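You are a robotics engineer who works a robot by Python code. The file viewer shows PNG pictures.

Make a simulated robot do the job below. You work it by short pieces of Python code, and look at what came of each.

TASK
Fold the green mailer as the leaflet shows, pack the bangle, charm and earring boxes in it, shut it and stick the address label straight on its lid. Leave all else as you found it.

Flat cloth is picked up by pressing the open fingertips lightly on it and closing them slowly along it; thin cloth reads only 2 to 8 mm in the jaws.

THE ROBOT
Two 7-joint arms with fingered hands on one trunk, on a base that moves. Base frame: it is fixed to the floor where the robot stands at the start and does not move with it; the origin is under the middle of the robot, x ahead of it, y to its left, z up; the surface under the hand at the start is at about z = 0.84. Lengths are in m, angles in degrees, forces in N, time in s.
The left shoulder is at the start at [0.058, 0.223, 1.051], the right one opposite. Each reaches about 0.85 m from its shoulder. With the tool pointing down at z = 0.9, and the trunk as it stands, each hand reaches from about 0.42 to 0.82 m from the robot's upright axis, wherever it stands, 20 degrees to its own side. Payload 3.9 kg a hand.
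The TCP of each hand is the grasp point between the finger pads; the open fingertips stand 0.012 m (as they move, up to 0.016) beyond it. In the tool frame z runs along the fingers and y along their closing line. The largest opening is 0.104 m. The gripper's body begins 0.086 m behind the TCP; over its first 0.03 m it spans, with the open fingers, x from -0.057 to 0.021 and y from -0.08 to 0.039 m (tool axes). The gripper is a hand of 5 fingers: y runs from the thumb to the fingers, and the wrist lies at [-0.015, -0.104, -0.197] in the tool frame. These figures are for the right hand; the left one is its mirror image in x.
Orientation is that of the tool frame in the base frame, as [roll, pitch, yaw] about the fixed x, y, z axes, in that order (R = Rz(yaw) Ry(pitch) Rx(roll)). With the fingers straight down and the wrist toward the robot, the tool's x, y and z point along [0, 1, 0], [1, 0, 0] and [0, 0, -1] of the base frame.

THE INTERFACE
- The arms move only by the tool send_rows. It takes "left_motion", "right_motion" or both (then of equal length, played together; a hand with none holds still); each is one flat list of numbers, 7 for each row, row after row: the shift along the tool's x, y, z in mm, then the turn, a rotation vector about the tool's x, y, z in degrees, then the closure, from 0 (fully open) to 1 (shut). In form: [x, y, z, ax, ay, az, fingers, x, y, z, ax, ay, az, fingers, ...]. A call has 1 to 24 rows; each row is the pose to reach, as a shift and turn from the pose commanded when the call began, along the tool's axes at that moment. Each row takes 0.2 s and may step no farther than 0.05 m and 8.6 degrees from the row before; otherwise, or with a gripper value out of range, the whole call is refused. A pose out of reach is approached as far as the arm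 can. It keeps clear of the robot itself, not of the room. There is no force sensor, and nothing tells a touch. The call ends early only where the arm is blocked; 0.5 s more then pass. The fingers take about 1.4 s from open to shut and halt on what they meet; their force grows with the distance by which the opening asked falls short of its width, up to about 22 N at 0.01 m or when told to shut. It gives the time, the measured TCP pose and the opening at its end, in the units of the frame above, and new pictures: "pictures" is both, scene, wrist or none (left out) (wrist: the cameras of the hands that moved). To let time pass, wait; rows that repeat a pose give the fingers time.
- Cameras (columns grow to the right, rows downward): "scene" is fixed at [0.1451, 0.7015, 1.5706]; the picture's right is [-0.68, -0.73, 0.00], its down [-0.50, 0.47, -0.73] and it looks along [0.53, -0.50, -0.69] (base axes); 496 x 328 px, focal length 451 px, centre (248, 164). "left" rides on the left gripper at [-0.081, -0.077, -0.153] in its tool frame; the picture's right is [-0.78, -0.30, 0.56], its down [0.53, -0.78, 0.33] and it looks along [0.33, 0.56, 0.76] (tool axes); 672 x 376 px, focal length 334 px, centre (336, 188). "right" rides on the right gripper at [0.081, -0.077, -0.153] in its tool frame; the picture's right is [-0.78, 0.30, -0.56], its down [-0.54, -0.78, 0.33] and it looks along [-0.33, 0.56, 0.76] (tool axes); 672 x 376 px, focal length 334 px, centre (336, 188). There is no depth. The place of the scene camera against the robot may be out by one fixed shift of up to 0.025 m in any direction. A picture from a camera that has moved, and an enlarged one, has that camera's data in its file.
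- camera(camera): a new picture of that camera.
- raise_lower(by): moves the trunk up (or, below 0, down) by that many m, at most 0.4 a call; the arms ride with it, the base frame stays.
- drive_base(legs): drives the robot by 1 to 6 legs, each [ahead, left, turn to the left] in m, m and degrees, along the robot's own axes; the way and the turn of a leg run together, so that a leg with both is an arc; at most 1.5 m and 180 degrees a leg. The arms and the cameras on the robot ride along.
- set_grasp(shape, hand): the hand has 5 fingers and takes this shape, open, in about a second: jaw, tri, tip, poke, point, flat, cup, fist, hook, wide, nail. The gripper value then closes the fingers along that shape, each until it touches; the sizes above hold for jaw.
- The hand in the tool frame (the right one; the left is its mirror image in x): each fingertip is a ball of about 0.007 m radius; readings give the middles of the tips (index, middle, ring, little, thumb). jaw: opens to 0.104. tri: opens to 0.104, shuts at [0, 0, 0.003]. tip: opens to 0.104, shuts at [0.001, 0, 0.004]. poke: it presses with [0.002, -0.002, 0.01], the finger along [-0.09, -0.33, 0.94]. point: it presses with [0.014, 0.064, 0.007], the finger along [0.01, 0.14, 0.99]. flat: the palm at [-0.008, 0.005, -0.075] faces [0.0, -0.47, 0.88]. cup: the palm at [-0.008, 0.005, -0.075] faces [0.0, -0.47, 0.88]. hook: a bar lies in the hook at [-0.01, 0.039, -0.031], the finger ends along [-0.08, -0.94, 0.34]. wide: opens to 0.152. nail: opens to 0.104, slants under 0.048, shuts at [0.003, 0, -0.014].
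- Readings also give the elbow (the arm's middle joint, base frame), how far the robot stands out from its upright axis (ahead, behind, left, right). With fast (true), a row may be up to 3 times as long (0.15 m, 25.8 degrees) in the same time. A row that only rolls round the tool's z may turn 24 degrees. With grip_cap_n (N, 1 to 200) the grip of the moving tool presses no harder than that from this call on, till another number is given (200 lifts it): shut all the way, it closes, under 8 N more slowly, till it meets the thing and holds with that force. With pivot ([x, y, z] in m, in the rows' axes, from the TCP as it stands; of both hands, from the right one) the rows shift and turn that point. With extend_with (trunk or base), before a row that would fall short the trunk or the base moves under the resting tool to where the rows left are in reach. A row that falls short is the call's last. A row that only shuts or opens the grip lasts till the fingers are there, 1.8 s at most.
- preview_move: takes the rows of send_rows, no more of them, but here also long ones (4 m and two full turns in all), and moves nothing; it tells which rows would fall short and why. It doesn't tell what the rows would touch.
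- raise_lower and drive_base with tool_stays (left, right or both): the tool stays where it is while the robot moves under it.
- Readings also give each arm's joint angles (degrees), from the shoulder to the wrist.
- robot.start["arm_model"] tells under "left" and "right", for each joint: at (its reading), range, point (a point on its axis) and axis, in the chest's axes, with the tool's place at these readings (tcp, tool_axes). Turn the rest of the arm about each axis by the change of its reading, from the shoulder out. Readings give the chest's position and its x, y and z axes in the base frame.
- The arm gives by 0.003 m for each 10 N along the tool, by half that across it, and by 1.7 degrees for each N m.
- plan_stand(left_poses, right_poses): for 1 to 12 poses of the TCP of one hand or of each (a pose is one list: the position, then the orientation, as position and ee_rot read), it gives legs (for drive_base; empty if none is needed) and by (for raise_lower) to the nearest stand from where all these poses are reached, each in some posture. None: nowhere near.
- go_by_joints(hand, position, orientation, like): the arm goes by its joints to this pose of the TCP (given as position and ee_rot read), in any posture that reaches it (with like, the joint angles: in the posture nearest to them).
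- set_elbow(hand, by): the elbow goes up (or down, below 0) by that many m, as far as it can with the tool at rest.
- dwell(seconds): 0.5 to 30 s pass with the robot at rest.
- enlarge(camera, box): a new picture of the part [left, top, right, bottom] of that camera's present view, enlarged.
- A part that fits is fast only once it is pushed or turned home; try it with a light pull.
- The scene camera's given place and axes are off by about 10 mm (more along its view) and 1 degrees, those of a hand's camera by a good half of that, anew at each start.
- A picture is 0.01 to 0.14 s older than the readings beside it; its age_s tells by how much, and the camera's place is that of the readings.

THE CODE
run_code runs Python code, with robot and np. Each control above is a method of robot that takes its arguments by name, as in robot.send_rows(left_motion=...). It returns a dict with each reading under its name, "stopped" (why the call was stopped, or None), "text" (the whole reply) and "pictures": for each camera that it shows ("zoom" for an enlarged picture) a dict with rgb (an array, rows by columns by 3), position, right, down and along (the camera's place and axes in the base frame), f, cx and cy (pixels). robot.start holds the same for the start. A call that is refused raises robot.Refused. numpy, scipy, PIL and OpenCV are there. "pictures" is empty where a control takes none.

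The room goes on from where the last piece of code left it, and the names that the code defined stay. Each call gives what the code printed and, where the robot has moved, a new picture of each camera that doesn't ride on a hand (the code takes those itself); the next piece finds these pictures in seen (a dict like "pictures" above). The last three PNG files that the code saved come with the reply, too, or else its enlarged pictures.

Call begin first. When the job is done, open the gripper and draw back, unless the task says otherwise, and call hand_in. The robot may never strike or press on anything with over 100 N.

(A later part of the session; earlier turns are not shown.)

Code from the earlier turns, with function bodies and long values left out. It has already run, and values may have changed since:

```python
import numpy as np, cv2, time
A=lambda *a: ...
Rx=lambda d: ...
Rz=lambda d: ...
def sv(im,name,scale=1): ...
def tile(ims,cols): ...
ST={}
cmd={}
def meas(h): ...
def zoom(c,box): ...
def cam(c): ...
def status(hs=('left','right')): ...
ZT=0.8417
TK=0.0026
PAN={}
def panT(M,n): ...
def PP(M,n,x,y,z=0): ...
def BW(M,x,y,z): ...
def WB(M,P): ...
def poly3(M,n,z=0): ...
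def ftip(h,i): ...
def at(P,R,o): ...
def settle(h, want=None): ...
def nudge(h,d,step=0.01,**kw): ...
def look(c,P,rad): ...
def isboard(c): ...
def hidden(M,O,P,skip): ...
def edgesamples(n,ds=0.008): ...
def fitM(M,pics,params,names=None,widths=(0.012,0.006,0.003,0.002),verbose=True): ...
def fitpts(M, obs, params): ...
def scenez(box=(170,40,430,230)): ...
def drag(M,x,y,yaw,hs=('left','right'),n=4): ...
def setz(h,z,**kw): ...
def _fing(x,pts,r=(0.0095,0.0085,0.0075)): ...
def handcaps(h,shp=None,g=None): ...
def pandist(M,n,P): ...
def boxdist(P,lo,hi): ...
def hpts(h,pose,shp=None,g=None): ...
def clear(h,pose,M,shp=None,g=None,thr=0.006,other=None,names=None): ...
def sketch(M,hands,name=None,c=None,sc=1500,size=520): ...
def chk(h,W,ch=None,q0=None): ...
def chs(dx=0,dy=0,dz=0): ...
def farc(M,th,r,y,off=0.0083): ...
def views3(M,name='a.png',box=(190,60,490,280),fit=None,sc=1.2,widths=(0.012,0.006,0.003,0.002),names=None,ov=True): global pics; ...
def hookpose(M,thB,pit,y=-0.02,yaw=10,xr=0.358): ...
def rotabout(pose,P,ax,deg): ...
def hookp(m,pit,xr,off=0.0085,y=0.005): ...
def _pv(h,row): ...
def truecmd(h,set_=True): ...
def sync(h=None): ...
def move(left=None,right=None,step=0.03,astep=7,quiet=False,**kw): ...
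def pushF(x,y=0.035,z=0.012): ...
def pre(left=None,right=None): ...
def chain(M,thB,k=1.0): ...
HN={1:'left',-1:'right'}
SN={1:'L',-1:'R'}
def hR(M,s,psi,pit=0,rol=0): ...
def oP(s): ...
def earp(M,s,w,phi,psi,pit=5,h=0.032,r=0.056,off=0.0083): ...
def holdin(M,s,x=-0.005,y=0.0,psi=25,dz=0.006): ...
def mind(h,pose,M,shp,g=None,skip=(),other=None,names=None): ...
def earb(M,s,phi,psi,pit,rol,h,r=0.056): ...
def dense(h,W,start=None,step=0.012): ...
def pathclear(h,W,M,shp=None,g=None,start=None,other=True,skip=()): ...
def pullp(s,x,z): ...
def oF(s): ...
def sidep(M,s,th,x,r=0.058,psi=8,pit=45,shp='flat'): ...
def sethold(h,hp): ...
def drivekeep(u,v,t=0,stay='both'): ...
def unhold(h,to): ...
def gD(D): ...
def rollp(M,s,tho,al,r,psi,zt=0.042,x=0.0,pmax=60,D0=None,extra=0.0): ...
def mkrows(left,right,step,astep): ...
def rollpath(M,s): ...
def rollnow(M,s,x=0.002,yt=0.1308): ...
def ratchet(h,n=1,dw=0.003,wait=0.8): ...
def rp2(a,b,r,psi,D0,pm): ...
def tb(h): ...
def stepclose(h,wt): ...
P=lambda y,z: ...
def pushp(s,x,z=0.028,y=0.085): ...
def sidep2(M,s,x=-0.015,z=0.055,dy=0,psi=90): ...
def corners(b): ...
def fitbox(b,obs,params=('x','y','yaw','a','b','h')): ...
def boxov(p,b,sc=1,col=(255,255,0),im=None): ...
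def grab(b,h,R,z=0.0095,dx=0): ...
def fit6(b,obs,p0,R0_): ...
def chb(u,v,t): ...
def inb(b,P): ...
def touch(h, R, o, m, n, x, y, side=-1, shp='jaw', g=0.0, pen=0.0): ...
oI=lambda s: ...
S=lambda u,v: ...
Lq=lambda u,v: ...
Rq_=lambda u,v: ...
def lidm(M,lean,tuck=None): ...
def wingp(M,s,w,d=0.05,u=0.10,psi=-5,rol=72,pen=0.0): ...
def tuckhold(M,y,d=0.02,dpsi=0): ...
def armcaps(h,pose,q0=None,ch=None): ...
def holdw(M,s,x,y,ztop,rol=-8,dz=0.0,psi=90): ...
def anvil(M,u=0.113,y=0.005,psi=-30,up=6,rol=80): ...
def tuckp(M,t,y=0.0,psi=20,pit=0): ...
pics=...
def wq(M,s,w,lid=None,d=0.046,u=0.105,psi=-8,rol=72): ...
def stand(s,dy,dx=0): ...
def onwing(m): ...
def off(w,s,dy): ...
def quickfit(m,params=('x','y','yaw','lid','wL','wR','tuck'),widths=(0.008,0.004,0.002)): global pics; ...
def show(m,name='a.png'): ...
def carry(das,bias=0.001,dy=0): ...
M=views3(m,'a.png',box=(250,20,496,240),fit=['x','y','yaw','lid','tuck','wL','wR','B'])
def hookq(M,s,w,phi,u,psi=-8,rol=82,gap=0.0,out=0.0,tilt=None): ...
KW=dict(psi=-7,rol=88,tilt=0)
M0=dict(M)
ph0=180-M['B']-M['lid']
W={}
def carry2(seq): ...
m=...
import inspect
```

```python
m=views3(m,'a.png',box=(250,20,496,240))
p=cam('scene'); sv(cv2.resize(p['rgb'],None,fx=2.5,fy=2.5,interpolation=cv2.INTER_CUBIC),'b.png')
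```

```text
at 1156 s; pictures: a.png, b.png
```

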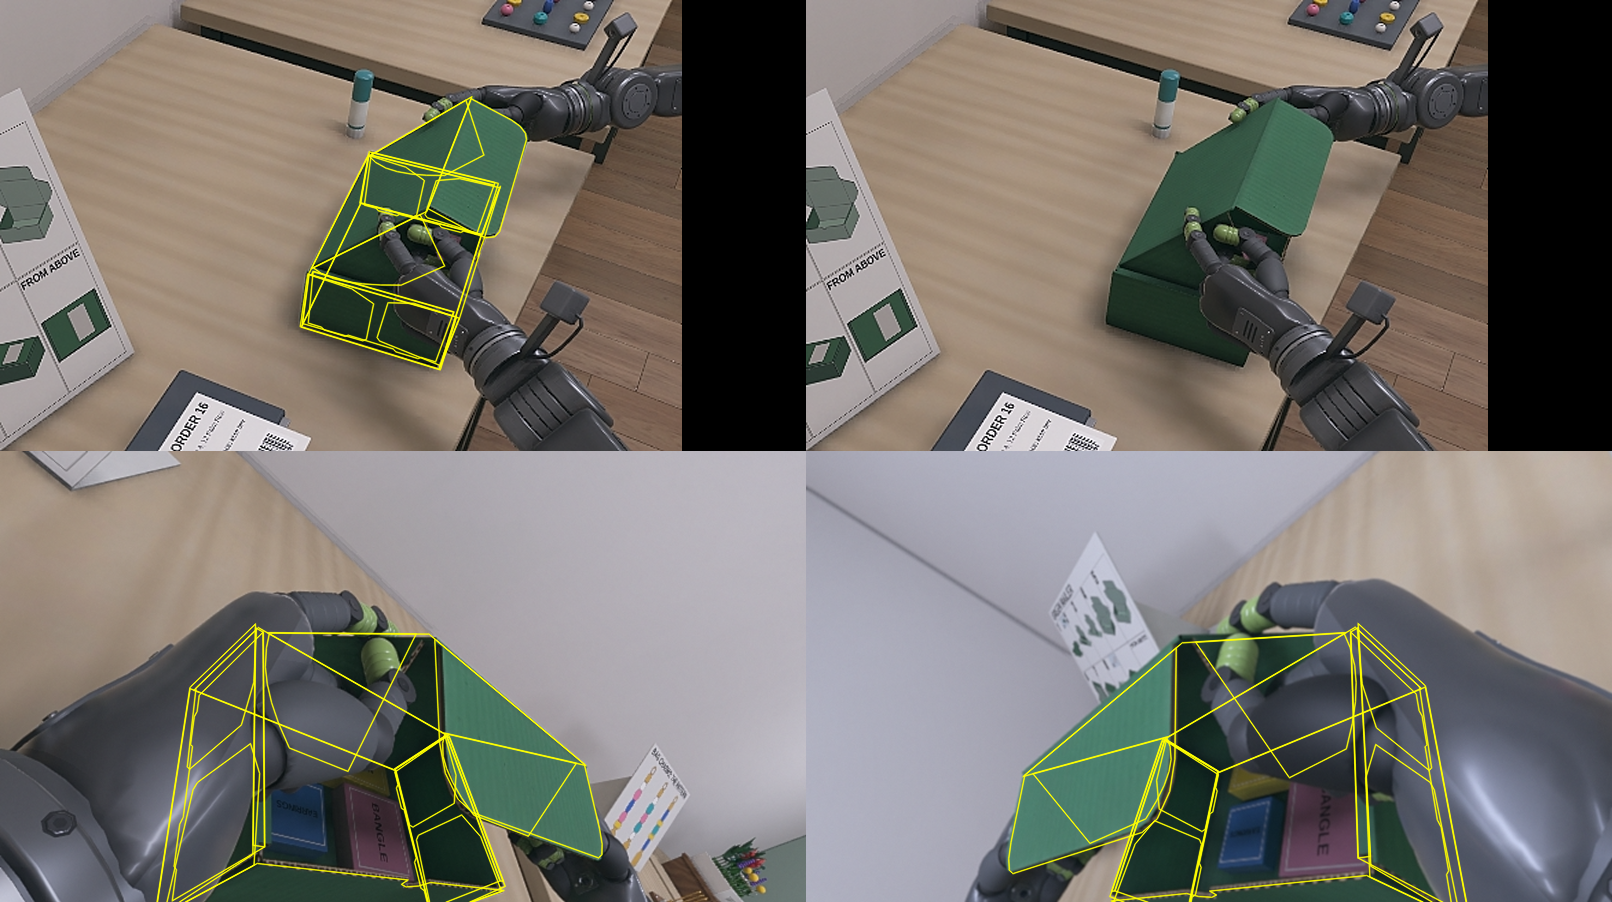

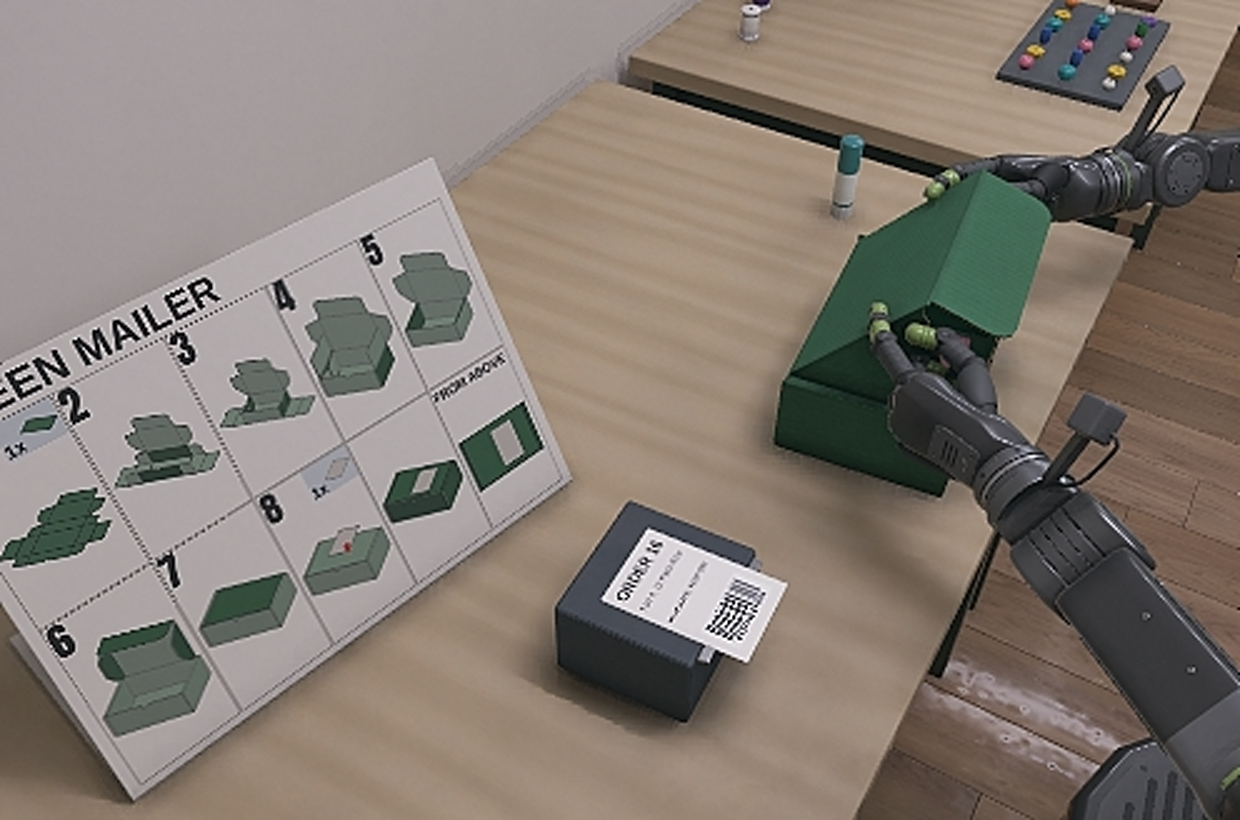

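```python
for k,v in PAN.items():
    if k in('wL','lid','tuck','F','iL','oL','sL','B','eFL'): print(k,v)
def wingz(m,s):
    n='w'+SN[s]; poly=PAN[n][-1] if not isinstance(PAN[n],dict) else PAN[n]['poly']
    return np.array([WB(m,PP(m,n,x,y)) for x,y in poly]).round(4)
try:
    print(wingz(m,1)); print(wingz(m,-1))
except Exception as e: print(e)
for h in('left','right'): print(h,clear(h,meas(h)[:2],m,'point',0,thr=0.012))
z=[zoom('scene',(330,130,420,200))]
sv(z[0]['rgb'],'a.png')
```

```text
F ('base', (-0.0762, 0), (-1, 0), [(-0.0762, -0.1185), (-0.1537, -0.1185), (-0.1537, -0.012), (-0.146, -0.009), (-0.1425, 0), (-0.146, 0.009), (-0.1537, 0.012), (-0.1537, 0.1185), (-0.0762, 0.1185)])
B ('base', (0.0762, 0), (1, 0), [(0.0762, -0.1185), (0.1537, -0.1185), (0.1537, 0.1185), (0.0762, 0.1185)])
lid ('B', (0.1537, 0), (1, 0), [(0.1537, -0.111), (0.3027, -0.111), (0.3027, 0.111), (0.1537, 0.111)])
tuck ('lid', (0.3027, 0), (1, 0), [(0.3027, -0.1065), (0.352, -0.1065), (0.363, -0.1035), (0.371, -0.0955), (0.374, -0.085), (0.374, 0.085), (0.371, 0.0955), (0.363, 0.1035), (0.352, 0.1065), (0.3027, 0.1065)])
eFL ('F', (0, 0.1185), (0, 1), [(-0.079, 0.1185), (-0.079, 0.1865), (-0.0825, 0.19), (-0.1358, 0.19), (-0.148, 0.165), (-0.1515, 0.1185)])
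oL ('base', (0, 0.1215), (0, 1), [(-0.0775, 0.1215), (-0.0775, 0.2), (0.0775, 0.2), (0.0775, 0.1215)])
sL ('oL', (0, 0.2), (0, 1), [(-0.0735, 0.2), (-0.0735, 0.206), (0.0735, 0.206), (0.0735, 0.2)])
iL ('sL', (0, 0.206), (0, 1), [(-0.0735, 0.206), (-0.0705, 0.2815), (-0.055, 0.2815), (-0.052, 0.2845), (-0.028, 0.2845), (-0.025, 0.2815), (0.025, 0.2815), (0.028, 0.2845), (0.052, 0.2845), (0.055, 0.2815), (0.0705, 0.2815), (0.0735, 0.206)])
wL ('lid', (0, 0.111), (0, 1), [(0.1565, 0.111), (0.158, 0.122), (0.164, 0.135), (0.173, 0.146), (0.185, 0.157), (0.2, 0.168), (0.218, 0.179), (0.272, 0.179), (0.295, 0.111)])
[[ 0.075   0.111   0.0809]
 [ 0.0661  0.1091  0.0746]
 [ 0.0526  0.1068  0.0704]
 [ 0.0385  0.1049  0.0696]
 [ 0.0224  0.103   0.0711]
 [ 0.0043  0.1011  0.0748]
 [-0.0159  0.0992  0.0807]
 [-0.0525  0.0992  0.1204]
 [-0.0188  0.111   0.1827]]
[[ 0.075  -0.111   0.0809]
 [ 0.0659 -0.1109  0.0745]
 [ 0.0523 -0.1109  0.0701]
 [ 0.0381 -0.1108  0.0693]
 [ 0.0219 -0.1107  0.0706]
 [ 0.0036 -0.1107  0.0742]
 [-0.0166 -0.1106  0.08  ]
 [-0.0532 -0.1106  0.1197]
 [-0.0188 -0.111   0.1827]]
left {'lid': 'idx1:-4 idx2:-1 th2:5', 'wL': 'idx1:-4 idx2:-1 th2:-0'}
right {'lid': 'idx1:-3 idx2:-1 th2:8', 'wR': 'idx1:-3 idx2:-1 th2:2'}
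at 1156 s; pictures: a.png
```

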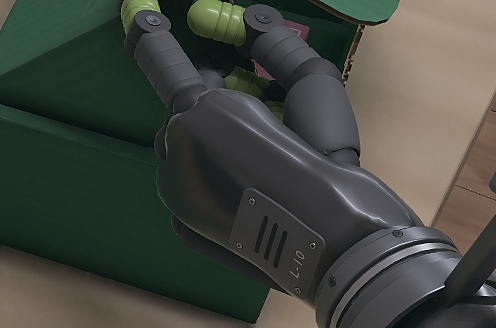

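```python
M=dict(m); M['wL']=90; M['wR']=90
def lidm(M,phi,t=None):
    m=dict(M); m['lid']=180-m['B']-phi
    if t is not None: m['tuck']=t
    return m
def Rstr(M,a,b=0,c=0,s=1):
    # z toward box centre from own side; y backward, dipping by a; z dipping by b; c swings wrist toward robot
    y=A(np.cos(np.radians(a)),0,-np.sin(np.radians(a))); z=A(0,-s,0); R=np.c_[np.cross(y,z),y,z]
    return Rz(M['yaw'])@Rz(s*c)@Rx(s*b)@R
def straddle(M,phi,a,b=0,c=0,g=0.0,y=0.07,shp='jaw',gapb=0.0,gapl=0.0):
    m=lidm(M,phi); R=Rstr(M,a,b,c); p=BW(M,0.05,y,0.10); Rb=Rz(M['yaw'])
    P_,r_,N_=hpts('left',(p,R),shp,g); th=np.array([k.startswith('th') for k in N_]); fi=np.array([k[:2] in('id','mi','ri','li') for k in N_]); d=np.zeros(3)
    Rl,tl=panT(m,'lid'); RB,tB=panT(m,'B')
    for _ in range(60):
        Q=(P_+d-tB)@RB; ok=fi&(np.abs(Q[:,1])<0.1185)&(Q[:,0]<0.1537)
        if ok.any():
            e=(-Q[:,2]-TK/2-r_)[ok]; k=np.argmin(e); d-=Rb[:,0]*(e[k]-gapb)*0.8; wb=(N_[ok][k],WB(M,(P_+d)[ok][k]).round(3))
        else: wb=None
        Q=(P_+d-tl)@Rl; ok=th&(np.abs(Q[:,1])<0.113)
        e=(-Q[:,2]-TK/2-r_)[ok]; k=np.argmin(e); d[2]-=(e[k]-gapl)*0.8; wl=(N_[ok][k],WB(M,(P_+d)[ok][k]).round(3))
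    return (p+d,R),m,wb,wl
print(set(hpts('left',cmd['left'],'jaw',0)[2]))
for a in(30,40,50):
  for b,c in((0,0),(15,0),(0,15),(15,15)):
    w,mm,wb,wl=straddle(M,36,a,b,c,y=0.075)
    P_,r_,N_=hpts('left',w,'jaw',0)
    print(a,b,c,wb,wl,'low %.3f'%((P_[:,2]-r_).min()-ZT),clear('left',w,mm,'jaw',0,thr=0.008)); chk('left',[w])
```

```text
{np.str_('palm'), np.str_('idx2'), np.str_('lit0'), np.str_('cam'), np.str_('mid2'), np.str_('flange'), np.str_('ring0'), np.str_('lit2'), np.str_('idx0'), np.str_('th0'), np.str_('cambar'), np.str_('wrist'), np.str_('th1'), np.str_('idx1'), np.str_('lit1'), np.str_('th2'), np.str_('mid0'), np.str_('mid1'), np.str_('ring1'), np.str_('ring2')}
30 0 0 (np.str_('lit1'), array([0.086, 0.117, 0.043])) (np.str_('th2'), array([0.013, 0.073, 0.137])) low 0.033 {'B': 'lit1:-1 lit0:1 lit2:5', 'lid': 'th2:-0 th1:1 th0:5', 'eBL': 'lit1:-1 lit0:1', 'oL': 'lit1:-3 lit0:-2', 'iL': 'lit1:4 lit0:6', 'wL': 'th1:2 th0:5'}
   [ 0.589 -0.128  0.949] [ 81.  41. -83.  75. 141. -24.  49.] 
30 15 0 (np.str_('lit2'), array([0.085, 0.117, 0.056])) (np.str_('th2'), array([0.007, 0.065, 0.141])) low 0.047 {'B': 'lit1:-1 lit2:-0', 'lid': 'th2:0 th1:5', 'eBL': 'lit1:-1 lit2:0', 'oL': 'lit1:-3 lit2:-1', 'iL': 'lit2:4 lit1:4'}
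   [ 0.583 -0.129  0.955] [ 100.   41. -105.   79.  128.  -22.   67.] 
30 0 15 (np.str_('lit1'), array([0.086, 0.118, 0.041])) (np.str_('th1'), array([0.027, 0.111, 0.128])) low 0.032 {'B': 'lit1:-2 lit0:2 lit2:5', 'lid': 'th0:-4 th1:0 th2:4', 'eBL': 'lit1:-2 lit0:2 lit2:5', 'oL': 'lit1:-5 lit0:-1 lit2:6', 'iL': 'lit1:3 lit0:6', 'wL': 'th0:-4 th1:0'}
   [ 0.598 -0.127  0.947] [  97.   41. -111.   86.  146.    5.   63.] 
30 15 15 (np.str_('lit2'), array([0.085, 0.116, 0.045])) (np.str_('th2'), array([0.021, 0.053, 0.131])) low 0.038 {'B': 'lit2:-1 lit1:1', 'lid': 'th2:0 th0:1 th1:2', 'eBL': 'lit2:-1 lit1:1', 'oL': 'lit2:-3 lit1:-2 ring1:8', 'iL': 'lit2:4 lit1:5', 'wL': 'th0:1 th1:6'}
   [ 0.592 -0.127  0.945] [ 85.  42. -83.  89.  64. -30. 125.] 
40 0 0 (np.str_('lit1'), array([0.086, 0.118, 0.02 ])) (np.str_('th1'), array([0.036, 0.093, 0.121])) low 0.010 {'B': 'lit1:-1 lit0:1 lit2:5', 'lid': 'th1:-0 th2:0 th0:4', 'eBL': 'lit1:-1 lit0:1', 'oL': 'lit1:-3 lit0:-2', 'iL': 'lit1:5 lit0:6', 'wL': 'th1:0 th0:4'}
   [ 0.6   -0.126  0.929] [ 83.  38. -88.  68. 142. -30.  56.] 
40 15 0 (np.str_('lit2'), array([0.085, 0.118, 0.032])) (np.str_('th2'), array([0.025, 0.063, 0.128])) low 0.023 {'B': 'lit1:-0 lit2:0', 'lid': 'th2:-0 th1:4 th0:7', 'eBL': 'lit1:-0 lit2:0', 'oL': 'lit1:-3 lit2:-1', 'iL': 'lit2:5 lit1:6', 'wL': 'th0:7'}
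   [ 0.595 -0.127  0.934] [  99.   37. -106.   73.  130.  -29.   73.] 
40 0 15 (np.str_('lit1'), array([0.086, 0.115, 0.021])) (np.str_('th1'), array([0.042, 0.113, 0.117])) low 0.011 {'B': 'lit1:-4 lit0:-1 lit2:4', 'lid': 'th0:-4 th1:0 th2:5', 'eBL': 'lit1:-4 lit0:-1 lit2:7', 'oL': 'lit1:-7 lit0:-4 lit2:8', 'iL': 'lit1:2 lit0:3', 'wL': 'th0:-4 th1:0'}
   [ 0.609 -0.125  0.93 ] [  97.   39. -112.   81.  144.   -3.   73.] 
40 15 15 (np.str_('lit2'), array([0.085, 0.114, 0.023])) (np.str_('th0'), array([0.039, 0.109, 0.125])) low 0.016 {'B': 'lit2:-2 lit1:-1', 'lid': 'th0:-0 th2:2 th1:3', 'eBL': 'lit2:-2 lit1:-1', 'oL': 'lit1:-4 lit2:-3', 'iL': 'lit2:4 lit1:4', 'wL': 'th0:0 th1:5'}
   [ 0.603 -0.126  0.927] [ 118.   28. -140.   83.  151.   -2.   81.] 
50 0 0 (np.str_('lit1'), array([0.086, 0.118, 0.001])) (np.str_('th1'), array([0.059, 0.112, 0.104])) low -0.010 {'base': 'lit1:-1 lit0:-1 lit2:5', 'B': 'lit1:-1 lit0:1 lit2:5', 'lid': 'th1:0 th2:2 th0:3', 'eBL': 'lit1:-1 lit0:1', 'oL': 'lit1:-3 lit0:-2 th0:6', 'sL': 'th0:6', 'iL': 'lit1:6 lit0:7', 'wL': 'th1:0 th0:3', 'table': 'lit1:-9 lit2:-8 ring1:-5'}
   [ 0.612 -0.125  0.91 ] [ 85.  33. -90.  59. 144. -38.  62.] 
50 15 0 (np.str_('lit2'), array([0.085, 0.118, 0.01 ])) (np.str_('th2'), array([0.044, 0.061, 0.114])) low 0.000 {'base': 'lit2:3 lit1:4', 'B': 'lit2:0 lit1:0', 'lid': 'th2:-0 th1:3 th0:4', 'eBL': 'lit2:0 lit1:0', 'oL': 'lit1:-3 lit2:-1', 'iL': 'lit2:6 lit1:6', 'wL': 'th0:4 th1:7', 'table': 'lit2:1 ring2:3 ring1:3'}
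   [ 0.606 -0.126  0.913] [  98.   33. -105.   65.  133.  -36.   77.] 
50 0 15 (np.str_('lit1'), array([0.086, 0.116, 0.001])) (np.str_('th1'), array([0.061, 0.109, 0.103])) low -0.010 {'base': 'lit0:-4 lit1:-4 lit2:7', 'B': 'lit0:-3 lit1:-3 lit2:7', 'lid': 'th0:-4 th1:-1 th2:6', 'eBL': 'lit0:-3 lit1:-3', 'oL': 'lit0:-6 lit1:-6 th0:4', 'sL': 'th0:4', 'iL': 'lit0:4 lit1:4 th0:6', 'wL': 'th0:-4 th1:-1', 'table': 'lit1:-10 lit2:-9 ring1:-6'}
   [ 0.622 -0.124  0.91 ] [  94.   36. -108.   73.  142.  -13.   81.] 
50 15 15 (np.str_('lit2'), array([0.085, 0.117, 0.005])) (np.str_('th0'), array([0.059, 0.109, 0.111])) low -0.004 {'base': 'lit1:-1 lit2:0', 'B': 'lit1:-2 lit2:-0', 'lid': 'th0:-0 th1:5 th2:6', 'eBL': 'lit1:-2 lit2:-0', 'oL': 'lit1:-5 lit2:-3 lit0:7', 'iL': 'lit1:4 lit2:6', 'wL': 'th0:0 th1:5', 'table': 'lit2:-3 ring2:-1 ring1:-1'}
   [ 0.618 -0.124  0.908] [ 112.   28. -132.   75.  139.  -14.   97.]
at 1156 s; pictures: none, as the robot has not moved
```

```python
Rb=Rz(M['yaw'])
pl=(cmd['left'][0]+Rb@A(-0.003,0.009,0),cmd['left'][1]); pr=(cmd['right'][0]+Rb@A(-0.003,-0.007,0),cmd['right'][1])
move(left=pl,right=pr,step=0.003)
m=quickfit(M); show(m); print({k:round(float(m[k]),4) for k in('x','y','yaw','lid','wL','wR','tuck')})
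```

```text
left p [ 0.4701 -0.1231  0.9863] err mm [-1.  -1.5 -0.2] ang 0.1 w 0.0958 q [80.8, 60.5, -92.6, 112.4, 118.3, 13.6, 48.0]
right p [ 0.4967 -0.314   0.9855] err mm [ 1.1 -0.4 -1. ] ang 0.3 w 0.096 q [51.1, 55.0, -52.8, 108.3, 93.6, -7.9, 61.6]
fit {'x': 0.534, 'y': -0.2099, 'yaw': 7.4, 'lid': 44.7, 'wL': 99.1, 'wR': 102.5, 'tuck': 63.6} n 285 med 0.78 {'lid': 0, 'tuck': 117, 'wL': 9, 'wR': 3}
{'x': 0.534, 'y': -0.2099, 'yaw': 7.4184, 'lid': 44.675, 'wL': 99.0838, 'wR': 102.4791, 'tuck': 63.5838}
at 1157 s; pictures: scene, a.png
```

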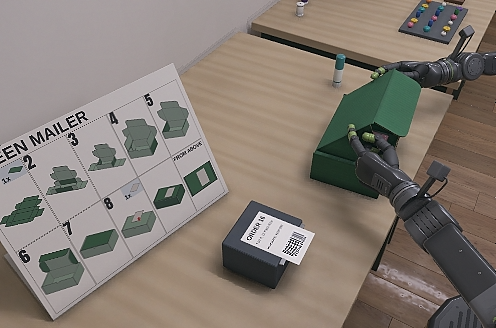

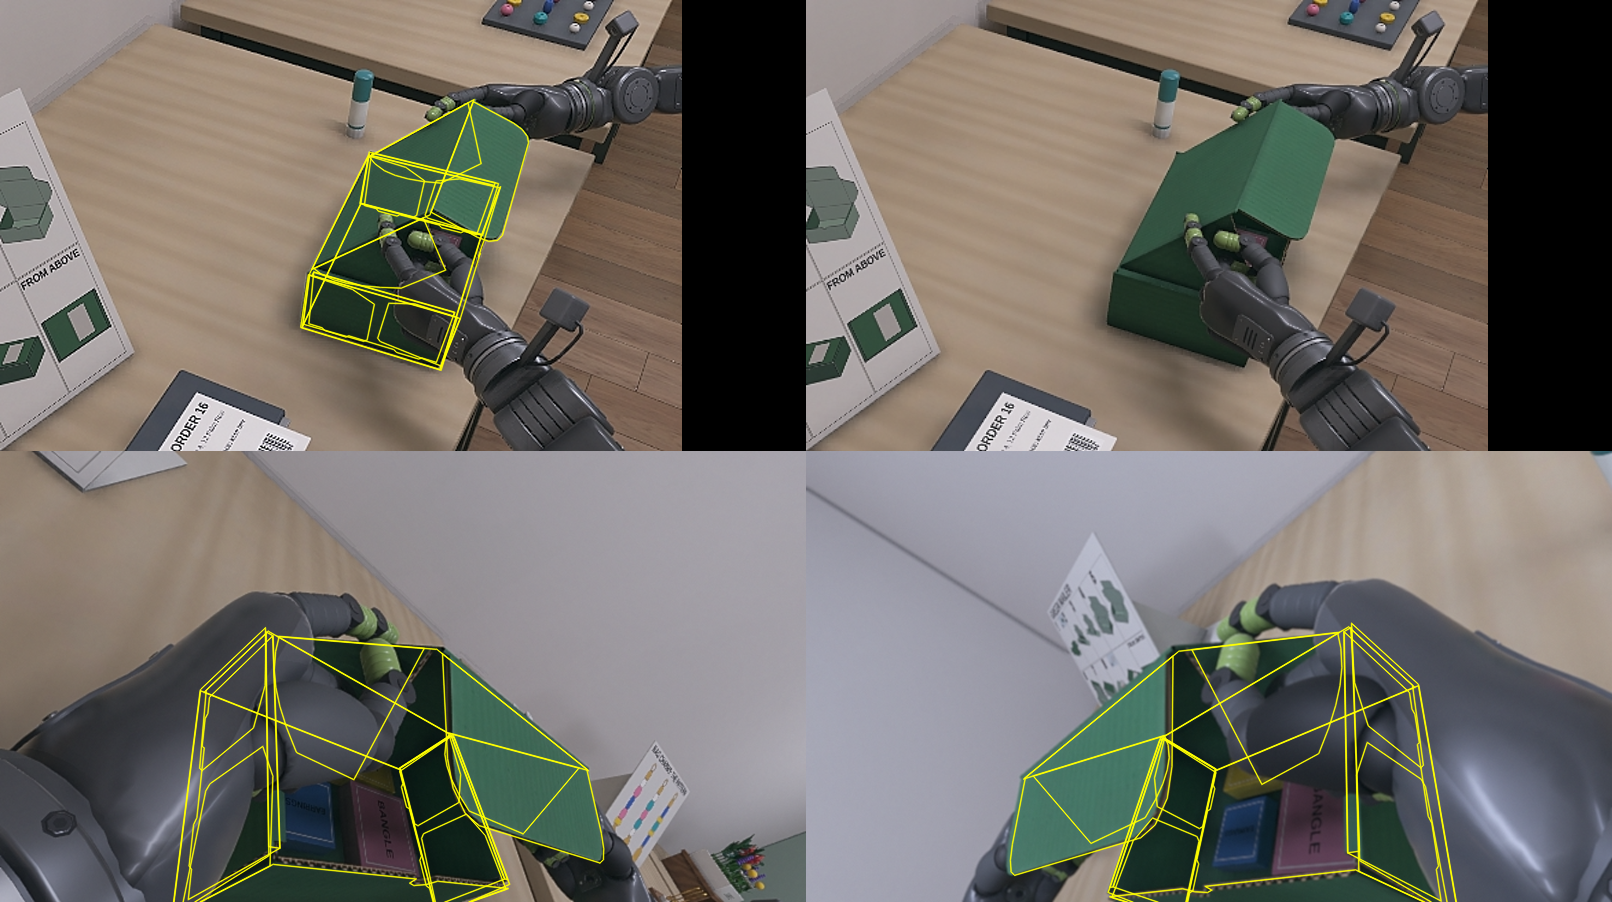

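```python
M.update({k:m[k] for k in('x','y','yaw','lid','tuck')}); M['wL']=88; M['wR']=88
for h in('left','right'): print(h,WB(M,meas(h)[0]+meas(h)[1]@oP(1 if h=='left' else -1)).round(4),clear(h,meas(h)[:2],M,'point',0,thr=0.012))
Rb=Rz(M['yaw'])
pl=(cmd['left'][0]+Rb@A(-0.018,0,-0.001),cmd['left'][1]); pr=(cmd['right'][0]+Rb@A(-0.018,0,-0.001),cmd['right'][1])
mm=lidm(M,38.5)
for h,w in(('left',pl),('right',pr)): print(h,clear(h,w,mm,'point',0,thr=0.012)); chk(h,[w])
```

```text
left [0.0113 0.102  0.1586] {'lid': 'idx1:-1 idx2:-1 th2:9', 'wL': 'idx1:-1 idx2:-0 mid1:4'}
right [ 0.0131 -0.1061  0.1577] {'lid': 'idx2:1 idx1:2 th2:12', 'wR': 'idx2:1 idx1:2 mid1:8'}
left {'lid': 'idx2:2 idx1:2 th2:7', 'tuck': 'th1:10 th2:11', 'wL': 'idx2:2 idx1:2 th2:6'}
   [ 0.453 -0.124  0.986] [ 80.  62. -93. 115. 118.  15.  47.] 
right {'lid': 'idx2:1 idx1:3 th2:10', 'wR': 'idx2:1 idx1:3 th2:9'}
   [ 0.478 -0.316  0.986] [ 46.  56. -49. 112.  82.  -8.  72.]
at 1157 s; pictures: none, as the robot has not moved
```

```python
pl=(cmd['left'][0]+Rb@A(-0.020,-0.001,-0.001),cmd['left'][1]); pr=(cmd['right'][0]+Rb@A(-0.021,0.004,-0.001),cmd['right'][1])
move(left=pl,right=pr,step=0.003)
m=quickfit(lidm(M,38.5),params=('x','y','yaw','lid','tuck')); show(m); print(180-m['B']-m['lid'])
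```

```text
left p [ 0.4511 -0.126   0.9853] err mm [-0.2 -0.8 -0.2] ang 0.2 w 0.0 q [82.2, 62.7, -95.5, 116.7, 122.1, 16.2, 44.0]
right p [ 0.4737 -0.313   0.9858] err mm [-0.5 -0.7  0.3] ang 0.2 w 0.0002 q [45.4, 55.6, -47.7, 113.2, 76.3, -9.2, 77.1]
fit {'x': 0.5354, 'y': -0.2051, 'yaw': 7.6, 'lid': 50.2, 'tuck': 70.4} n 112 med 0.64 {'lid': 0, 'tuck': 54}
40.37655119468072
at 1160 s; pictures: scene, a.png
```

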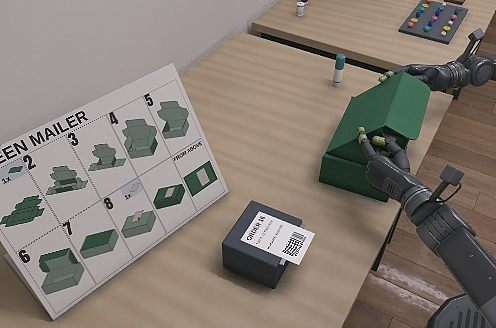

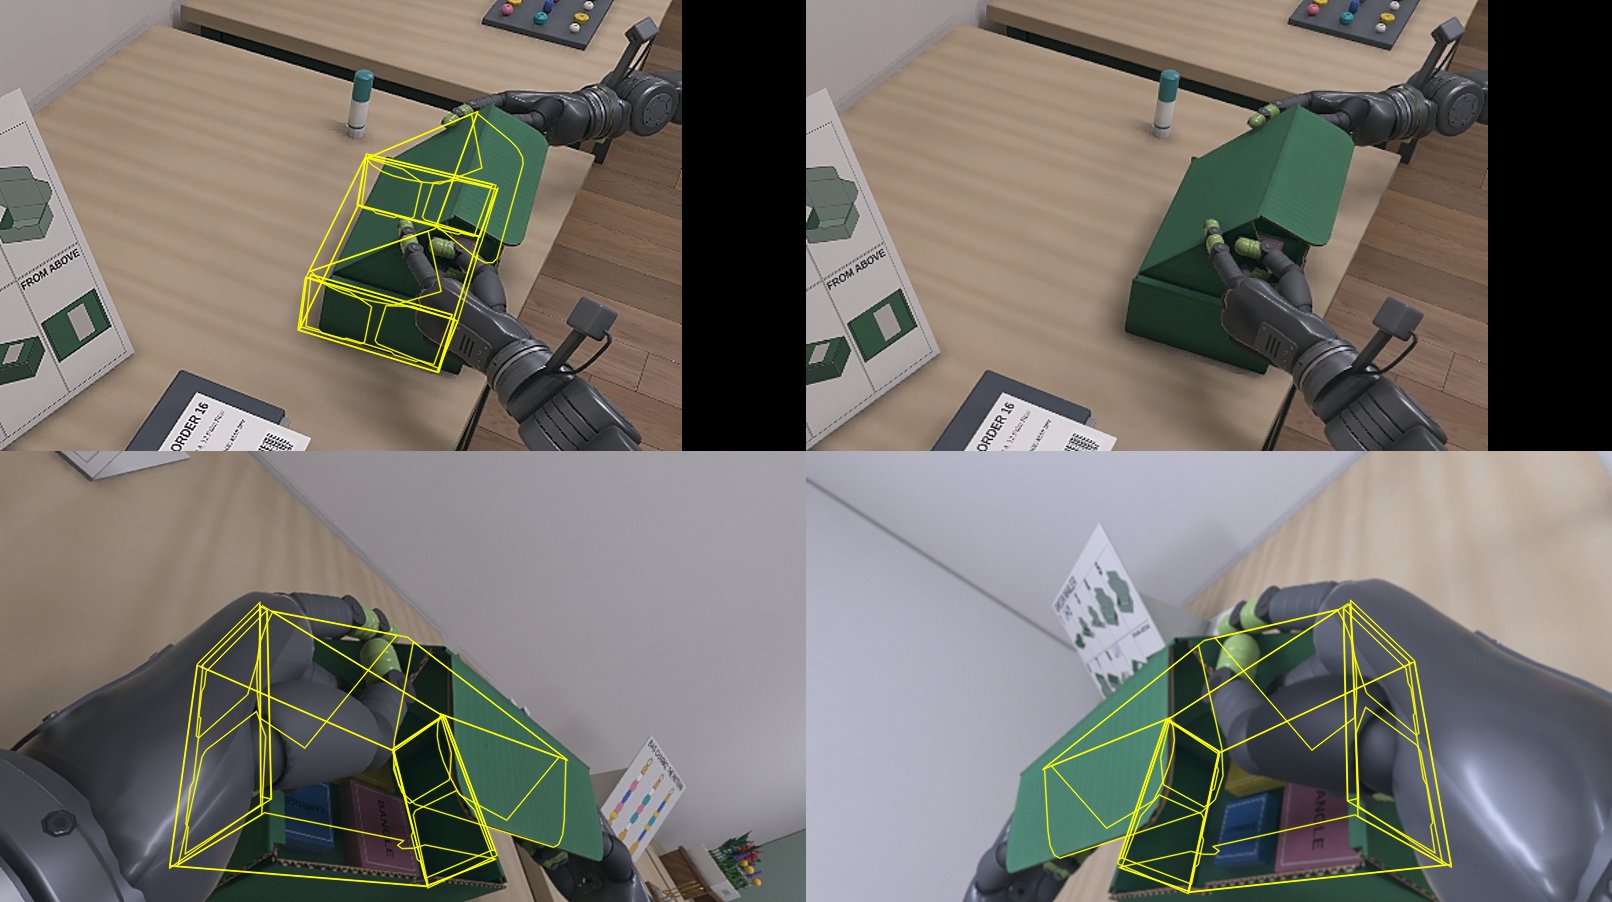

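```python
m=dict(M); m['x']-=0.02; m['y']-=0.003
m=fitM(m,pics,['x','y','yaw','lid','tuck'],widths=(0.008,0.004,0.002)); show(m); M=dict(m)
for h in('left','right'): print(h,WB(M,meas(h)[0]+meas(h)[1]@oP(1 if h=='left' else -1)).round(4),clear(h,meas(h)[:2],M,'point',0,thr=0.015))
print(ST['text'] if isinstance(ST,dict) and 'text' in ST else ST)
```

```text
fit {'x': 0.5125, 'y': -0.2105, 'yaw': 7.6, 'lid': 44.2, 'tuck': 64.6} n 281 med 0.72 {'lid': 0, 'tuck': 117}
left [0.0138 0.0994 0.1575] {'lid': 'idx1:-2 idx2:-0 th2:7', 'wL': 'idx1:-2 idx2:-0 mid1:1'}
right [ 0.0116 -0.1046  0.158 ] {'lid': 'idx2:-2 idx1:0 th2:12', 'wR': 'idx2:-2 idx1:0 mid1:6'}
{'stopped': None, 'clock': 1159.6, 'left_position': [0.4684, 0.0032, 0.9853], 'left_ee_rot': [-177.9, 87.9, 122.5], 'left_width': 0.0, 'left_shape': 'point', 'left_fingertips': [[-0.0137, 0.0633, 0.0], [0.01, -0.0074, -0.0572], [0.026, -0.0093, -0.0627], [0.0365, -0.0106, -0.0664], [-0.0166, 0.0305, -0.0273]], 'left_joint angles': [82.2, 62.7, -95.5, 116.7, 122.1, 16.2, 44.0], 'left_elbow': [0.0238, 0.268, 1.0528], 'right_position': [0.5416, -0.1703, 0.9858], 'right_ee_rot': [-177.4, -87.8, 103.7], 'right_width': 0.0002, 'right_shape': 'point', 'right_fingertips': [[0.0146, 0.064, -0.0004], [-0.0093, -0.0065, -0.0575], [-0.0252, -0.0098, -0.0628], [-0.037, -0.0097, -0.0667], [0.0171, 0.0296, -0.0272]], 'right_joint angles': [45.4, 55.6, -47.7, 113.2, 76.3, -9.2, 77.1], 'right_elbow': [0.3634, -0.6611, 0.9504], 'trunk travel left (down, up)': [-0.216, 0.176], 'robot x, y, heading': [0.0195, -0.2753, 21.8], 'stands out': [0.598, 0.409, 0.573, 0.564], 'chest position': [0.0229, -0.2747, 1.0995], 'chest axes': [[0.9226, 0.3687, -0.1133], [-0.3711, 0.9286, -0.0001], [0.1052, 0.0421, 0.9936]], 'arm_model': {'left': {'at': [98.66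, 63.44, -35.28, 127.24, 88.65, -115.22, 55.66], 'range': [[-66.0, 170.0], [-23.0, 147.0], [-147.0, 147.0], [2.0, 144.0], [-164.0, 164.0], [-115.0, 115.0], [-172.0, 172.0]], 'point': [[0.0383, 0.1523, 0.0006], [0.0383, 0.2218, 0.0007], [0.0817, 0.3098, 0.0075], [0.1907, 0.5097, 0.041], [0.2064, 0.4485, 0.117], [0.2147, 0.2947, 0.2533], [0.2547, 0.2948, 0.2155]], 'axis': [[0.0002, -1.0, -0.0011], [-0.1521, -0.0011, 0.9884], [-0.4418, -0.8945, -0.069], [0.8096, -0.3643, -0.4602], [-0.0404, 0.7476, -0.6629], [-0.5663, -0.5638, -0.6013], [-0.7276, -0.0009, 0.686]], 'slides': [False, False, False, False, False, False, False], 'tcp': [0.3508, 0.2799, 0.0764], 'tool_axes': [[-0.0003, 1.0, 0.0009], [0.9858, 0.0002, 0.1682], [0.1682, 0.001, -0.9858]]}, 'right': {'at': [113.26, 25.35, -67.93, 117.13, -104.27, 109.3, -94.69], 'range': [[-66.0, 170.0], [-23.0, 147.0], [-147.0, 147.0], [2.0, 144.0], [-164.0, 164.0], [-115.0, 115.0], [-172.0, 172.0]], 'point': [[0.0384, -0.1547, 0.0003], [0.0384, -0.2243, 0.0002], [0.1199, -0.2664, 0.0353], [0.3145, -0.3479, 0.1274], [0.3132, -0.2569, 0.1659], [0.2748, -0.0635, 0.2245], [0.3148, -0.0635, 0.1867]], 'axis': [[0.0002, -1.0, -0.0011], [0.3963, 0.0011, -0.9181], [0.8298, -0.4285, 0.3577], [-0.5149, -0.3405, 0.7867], [-0.1868, 0.9402, 0.2847], [-0.6839, 0.0836, -0.7247], [0.7273, 0.0007, -0.6863]], 'slides': [False, False, False, False, False, False, False], 'tcp': [0.4108, -0.0483, 0.0476], 'tool_axes': [[0.0007, 1.0, 0.0019], [0.9858, -0.001, 0.1678], [0.1678, 0.0017, -0.9858]]}}, "left joints allow a turn about the tool's z of": [360.0, -170.0], "right joints allow a turn about the tool's z of": [170.0, -360.0], 'right hand out of reach, approached as far as the arm can': 'row 1 (row 1: the arm is stretched; short by 0.011 m and 0.0 degrees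)', 'cut short': 'leg 1', 'the right hand was carried 0.01 m aside': '', 'left hand out of reach, approached as far as the arm can': 'row 9 (row 9: joint 4 at its end (1 is at the shoulder); short by 0.025 m and 5.0 degrees)'}
at 1160 s; pictures: a.png
```

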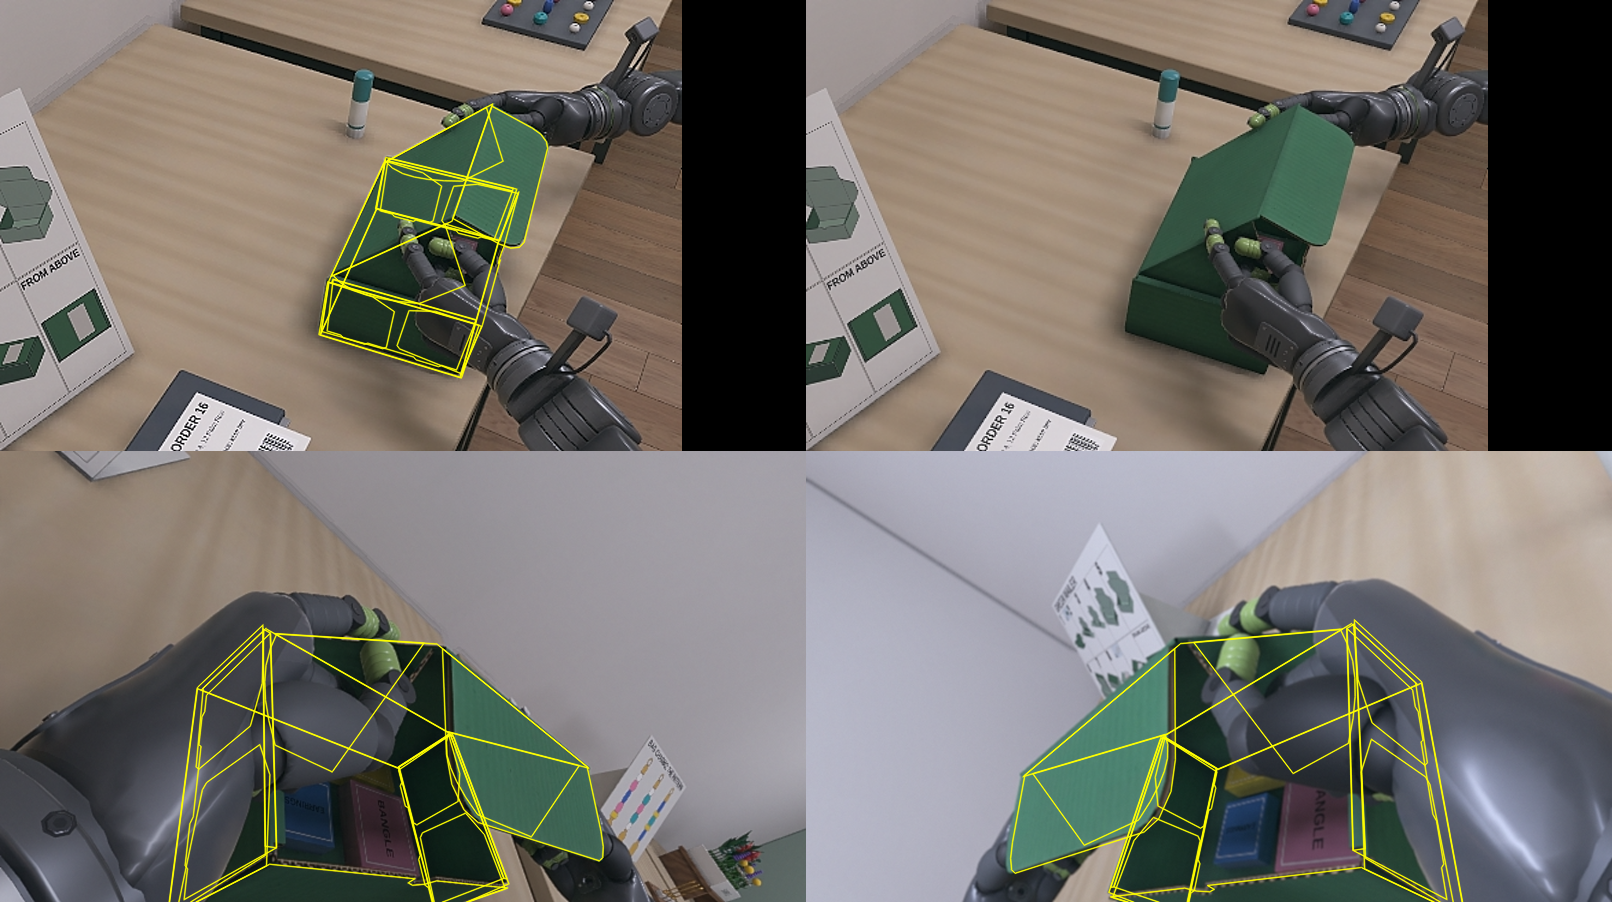

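```python
Rb=Rz(M['yaw'])
for dz,phi in((0.008,43),(0.017,39),(0.022,36.5)):
    mm=lidm(M,phi)
    for h in('left','right'):
        w=(cmd[h][0]+A(0,0,-dz),cmd[h][1]); print(dz,h,clear(h,w,mm,'point',0,thr=0.012))
z=[look('left',PP(M,'wR',0.2,-0.16),0.06),look('right',PP(M,'wL',0.2,0.16),0.06)]
sv(tile([cv2.resize(q['rgb'],None,fx=1.3,fy=1.3) for q in z],2),'a.png')
```

```text
0.008 left {'lid': 'idx1:-1 idx2:0 th2:6', 'wL': 'idx1:-1 idx2:0 mid1:2'}
0.008 right {'lid': 'idx2:-1 idx1:-0 th2:10', 'wR': 'idx2:-1 idx1:-0 mid1:5'}
0.017 left {'lid': 'idx1:-2 idx2:-0 th2:5', 'oL': 'lit1:8 lit2:10 lit0:10', 'sL': 'lit1:8 lit2:10 lit0:10', 'wL': 'idx1:-2 idx2:-0 mid1:2'}
0.017 right {'lid': 'idx2:-2 idx1:-0 th2:9', 'oR': 'lit1:11', 'sR': 'lit1:11', 'wR': 'idx2:-2 idx1:-0 mid1:5'}
0.022 left {'lid': 'idx1:-2 idx2:-0 th2:5', 'oL': 'ring1:7 lit1:7 ring0:9', 'sL': 'ring1:7 lit1:7 ring0:9', 'iL': 'ring1:11', 'wL': 'idx1:-2 idx2:-0 mid1:2'}
0.022 right {'lid': 'idx2:-2 idx1:-0 th2:9', 'oR': 'ring1:9 ring2:11 lit1:11', 'sR': 'ring1:9 ring2:11 lit1:11', 'wR': 'idx2:-2 idx1:-0 mid1:5'}
at 1160 s; pictures: a.png
```

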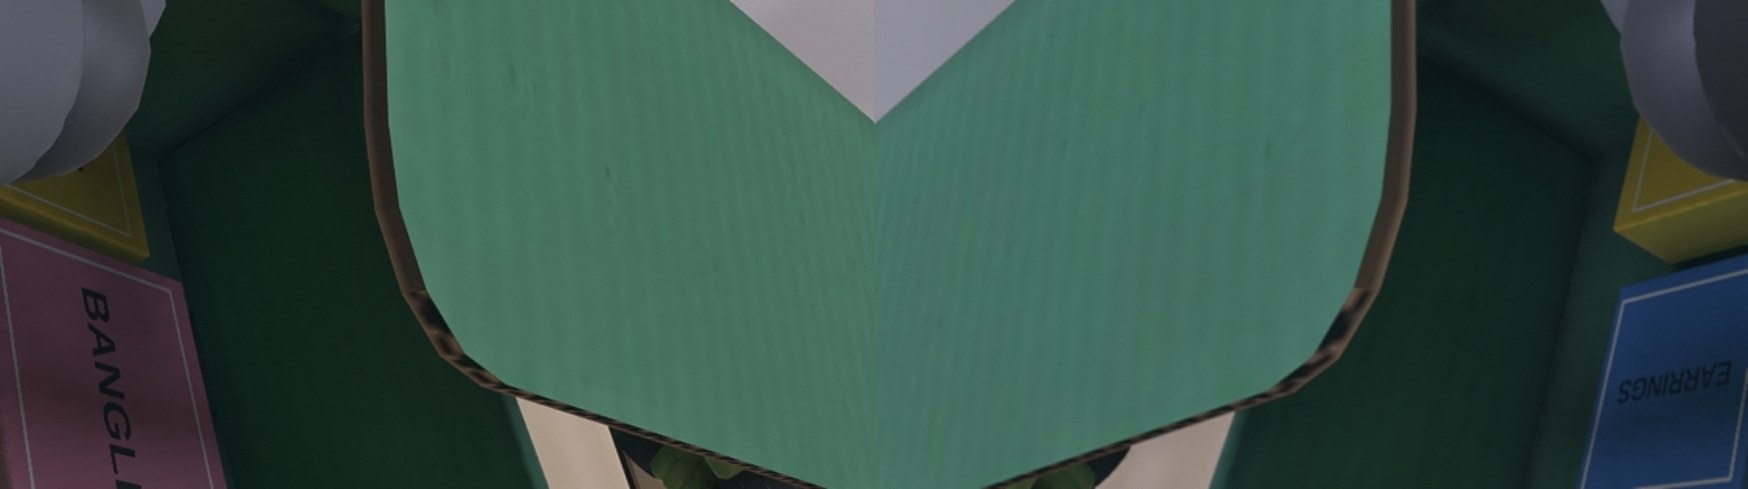

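```python
move(left=(cmd['left'][0]+A(0,0,-0.010),cmd['left'][1]),right=(cmd['right'][0]+A(0,0,-0.010),cmd['right'][1]),step=0.002)
m=quickfit(lidm(M,43),params=('x','y','yaw','lid','tuck'),widths=(0.012,0.008,0.004,0.002)); show(m); print(180-m['B']-m['lid'])
```

```text
left p [ 0.4504 -0.1248  0.9773] err mm [-1.   0.5  1.8] ang 0.1 w 0.0 q [80.0, 62.3, -94.5, 116.1, 119.3, 16.5, 45.4]
right p [ 0.4739 -0.3122  0.975 ] err mm [-0.3  0.1 -0.5] ang 0.1 w 0.0957 q [46.0, 56.1, -50.3, 112.5, 79.6, -6.8, 73.4]
fit {'x': 0.5119, 'y': -0.212, 'yaw': 7.4, 'lid': 48.0, 'tuck': 65.1} n 273 med 0.76 {'lid': 0, 'tuck': 117}
42.56948182127389
at 1161 s; pictures: scene, a.png
```

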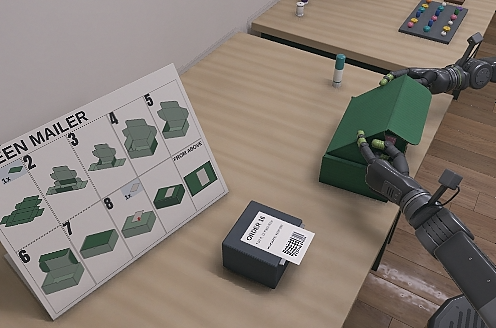

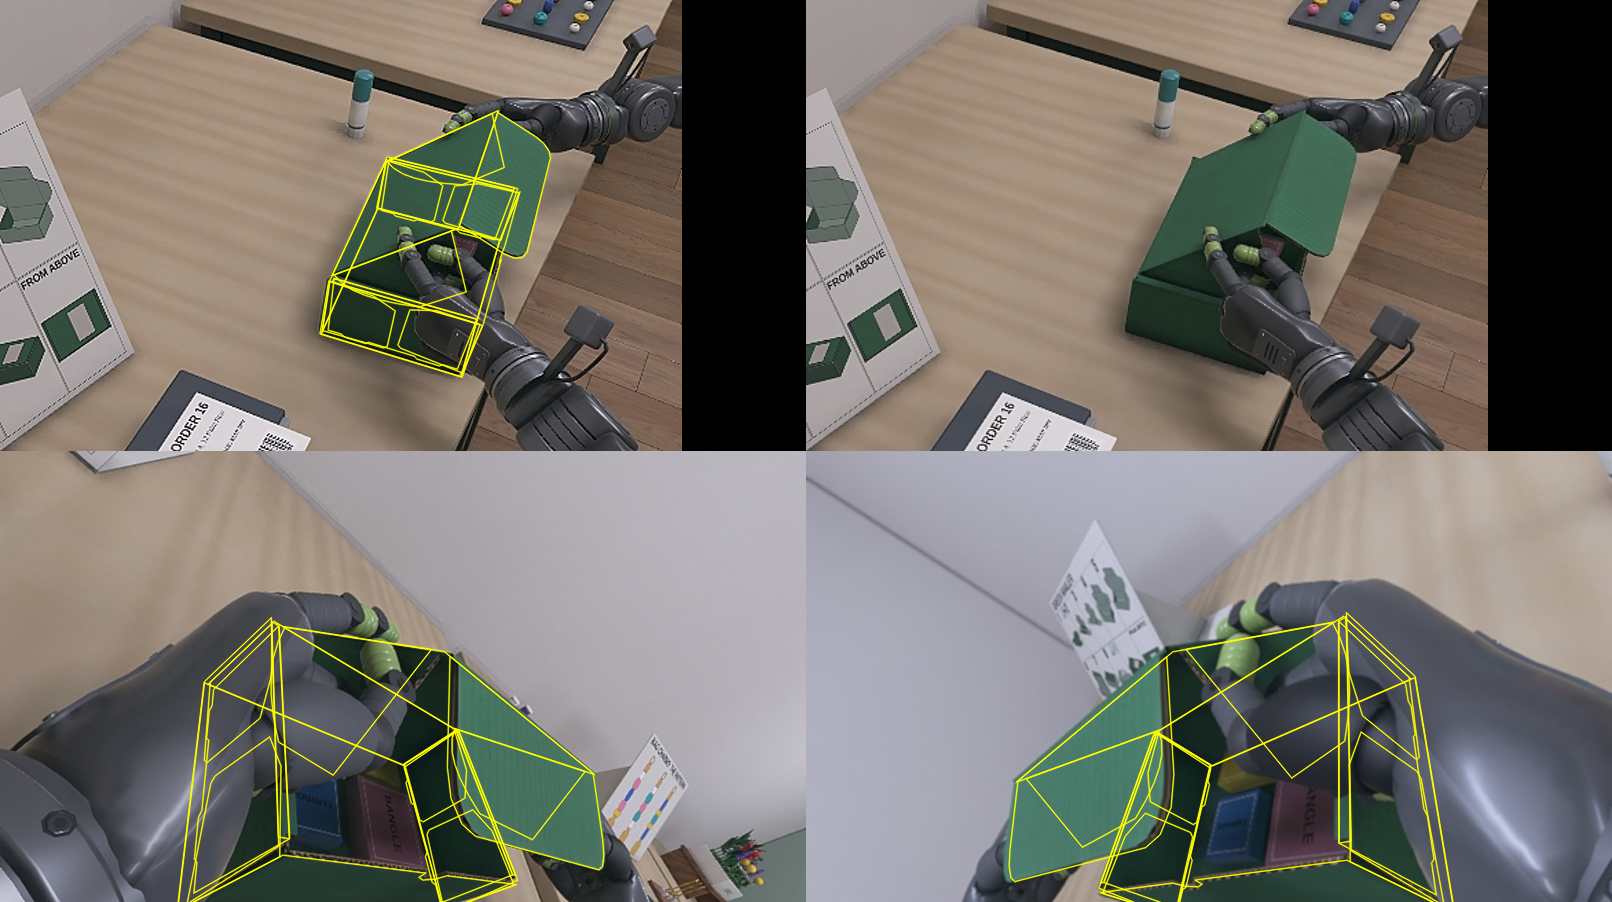

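```python
M=dict(m)
move(left=(cmd['left'][0]+A(0,0,-0.010),cmd['left'][1]),right=(cmd['right'][0]+A(0,0,-0.010),cmd['right'][1]),step=0.002)
m=quickfit(lidm(M,38),params=('x','y','yaw','lid','tuck'),widths=(0.012,0.008,0.004,0.002)); show(m); print(180-m['B']-m['lid'])
for h in('left','right'): print(h,WB(m,meas(h)[0]+meas(h)[1]@oP(1 if h=='left' else -1)).round(4),clear(h,meas(h)[:2],m,'point',0,thr=0.015))
```

```text
left p [ 0.4521 -0.1254  0.9665] err mm [ 0.7 -0.1  1. ] ang 0.1 w 0.0 q [77.6, 61.8, -93.3, 115.1, 116.0, 16.7, 47.4]
right p [ 0.4731 -0.3123  0.9652] err mm [-1.1 -0.  -0.3] ang 0.3 w 0.0957 q [46.6, 56.5, -53.0, 111.8, 82.8, -4.3, 69.7]
fit {'x': 0.5109, 'y': -0.2107, 'yaw': 7.6, 'lid': 53.1, 'tuck': 64.6} n 261 med 0.67 {'lid': 0, 'tuck': 117}
37.46415024765486
left [0.0165 0.0998 0.1388] {'lid': 'idx1:0 idx2:2 th2:4', 'eFL': 'lit1:13 lit2:15', 'oL': 'lit1:8 lit2:9 lit0:10', 'sL': 'lit1:8 lit2:9 lit0:10', 'iL': 'ring1:13 lit1:14 ring2:15', 'wL': 'idx1:0 mid1:2 th1:2'}
right [ 0.0125 -0.1039  0.1378] {'lid': 'idx2:-1 idx1:-0 th2:9', 'eFR': 'lit1:14', 'oR': 'ring1:11 lit1:11 ring2:12', 'sR': 'ring1:11 lit1:11 ring2:12', 'iR': 'ring1:14', 'wR': 'idx2:-1 idx1:-0 mid1:5'}
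at 1163 s; pictures: scene, a.png
```

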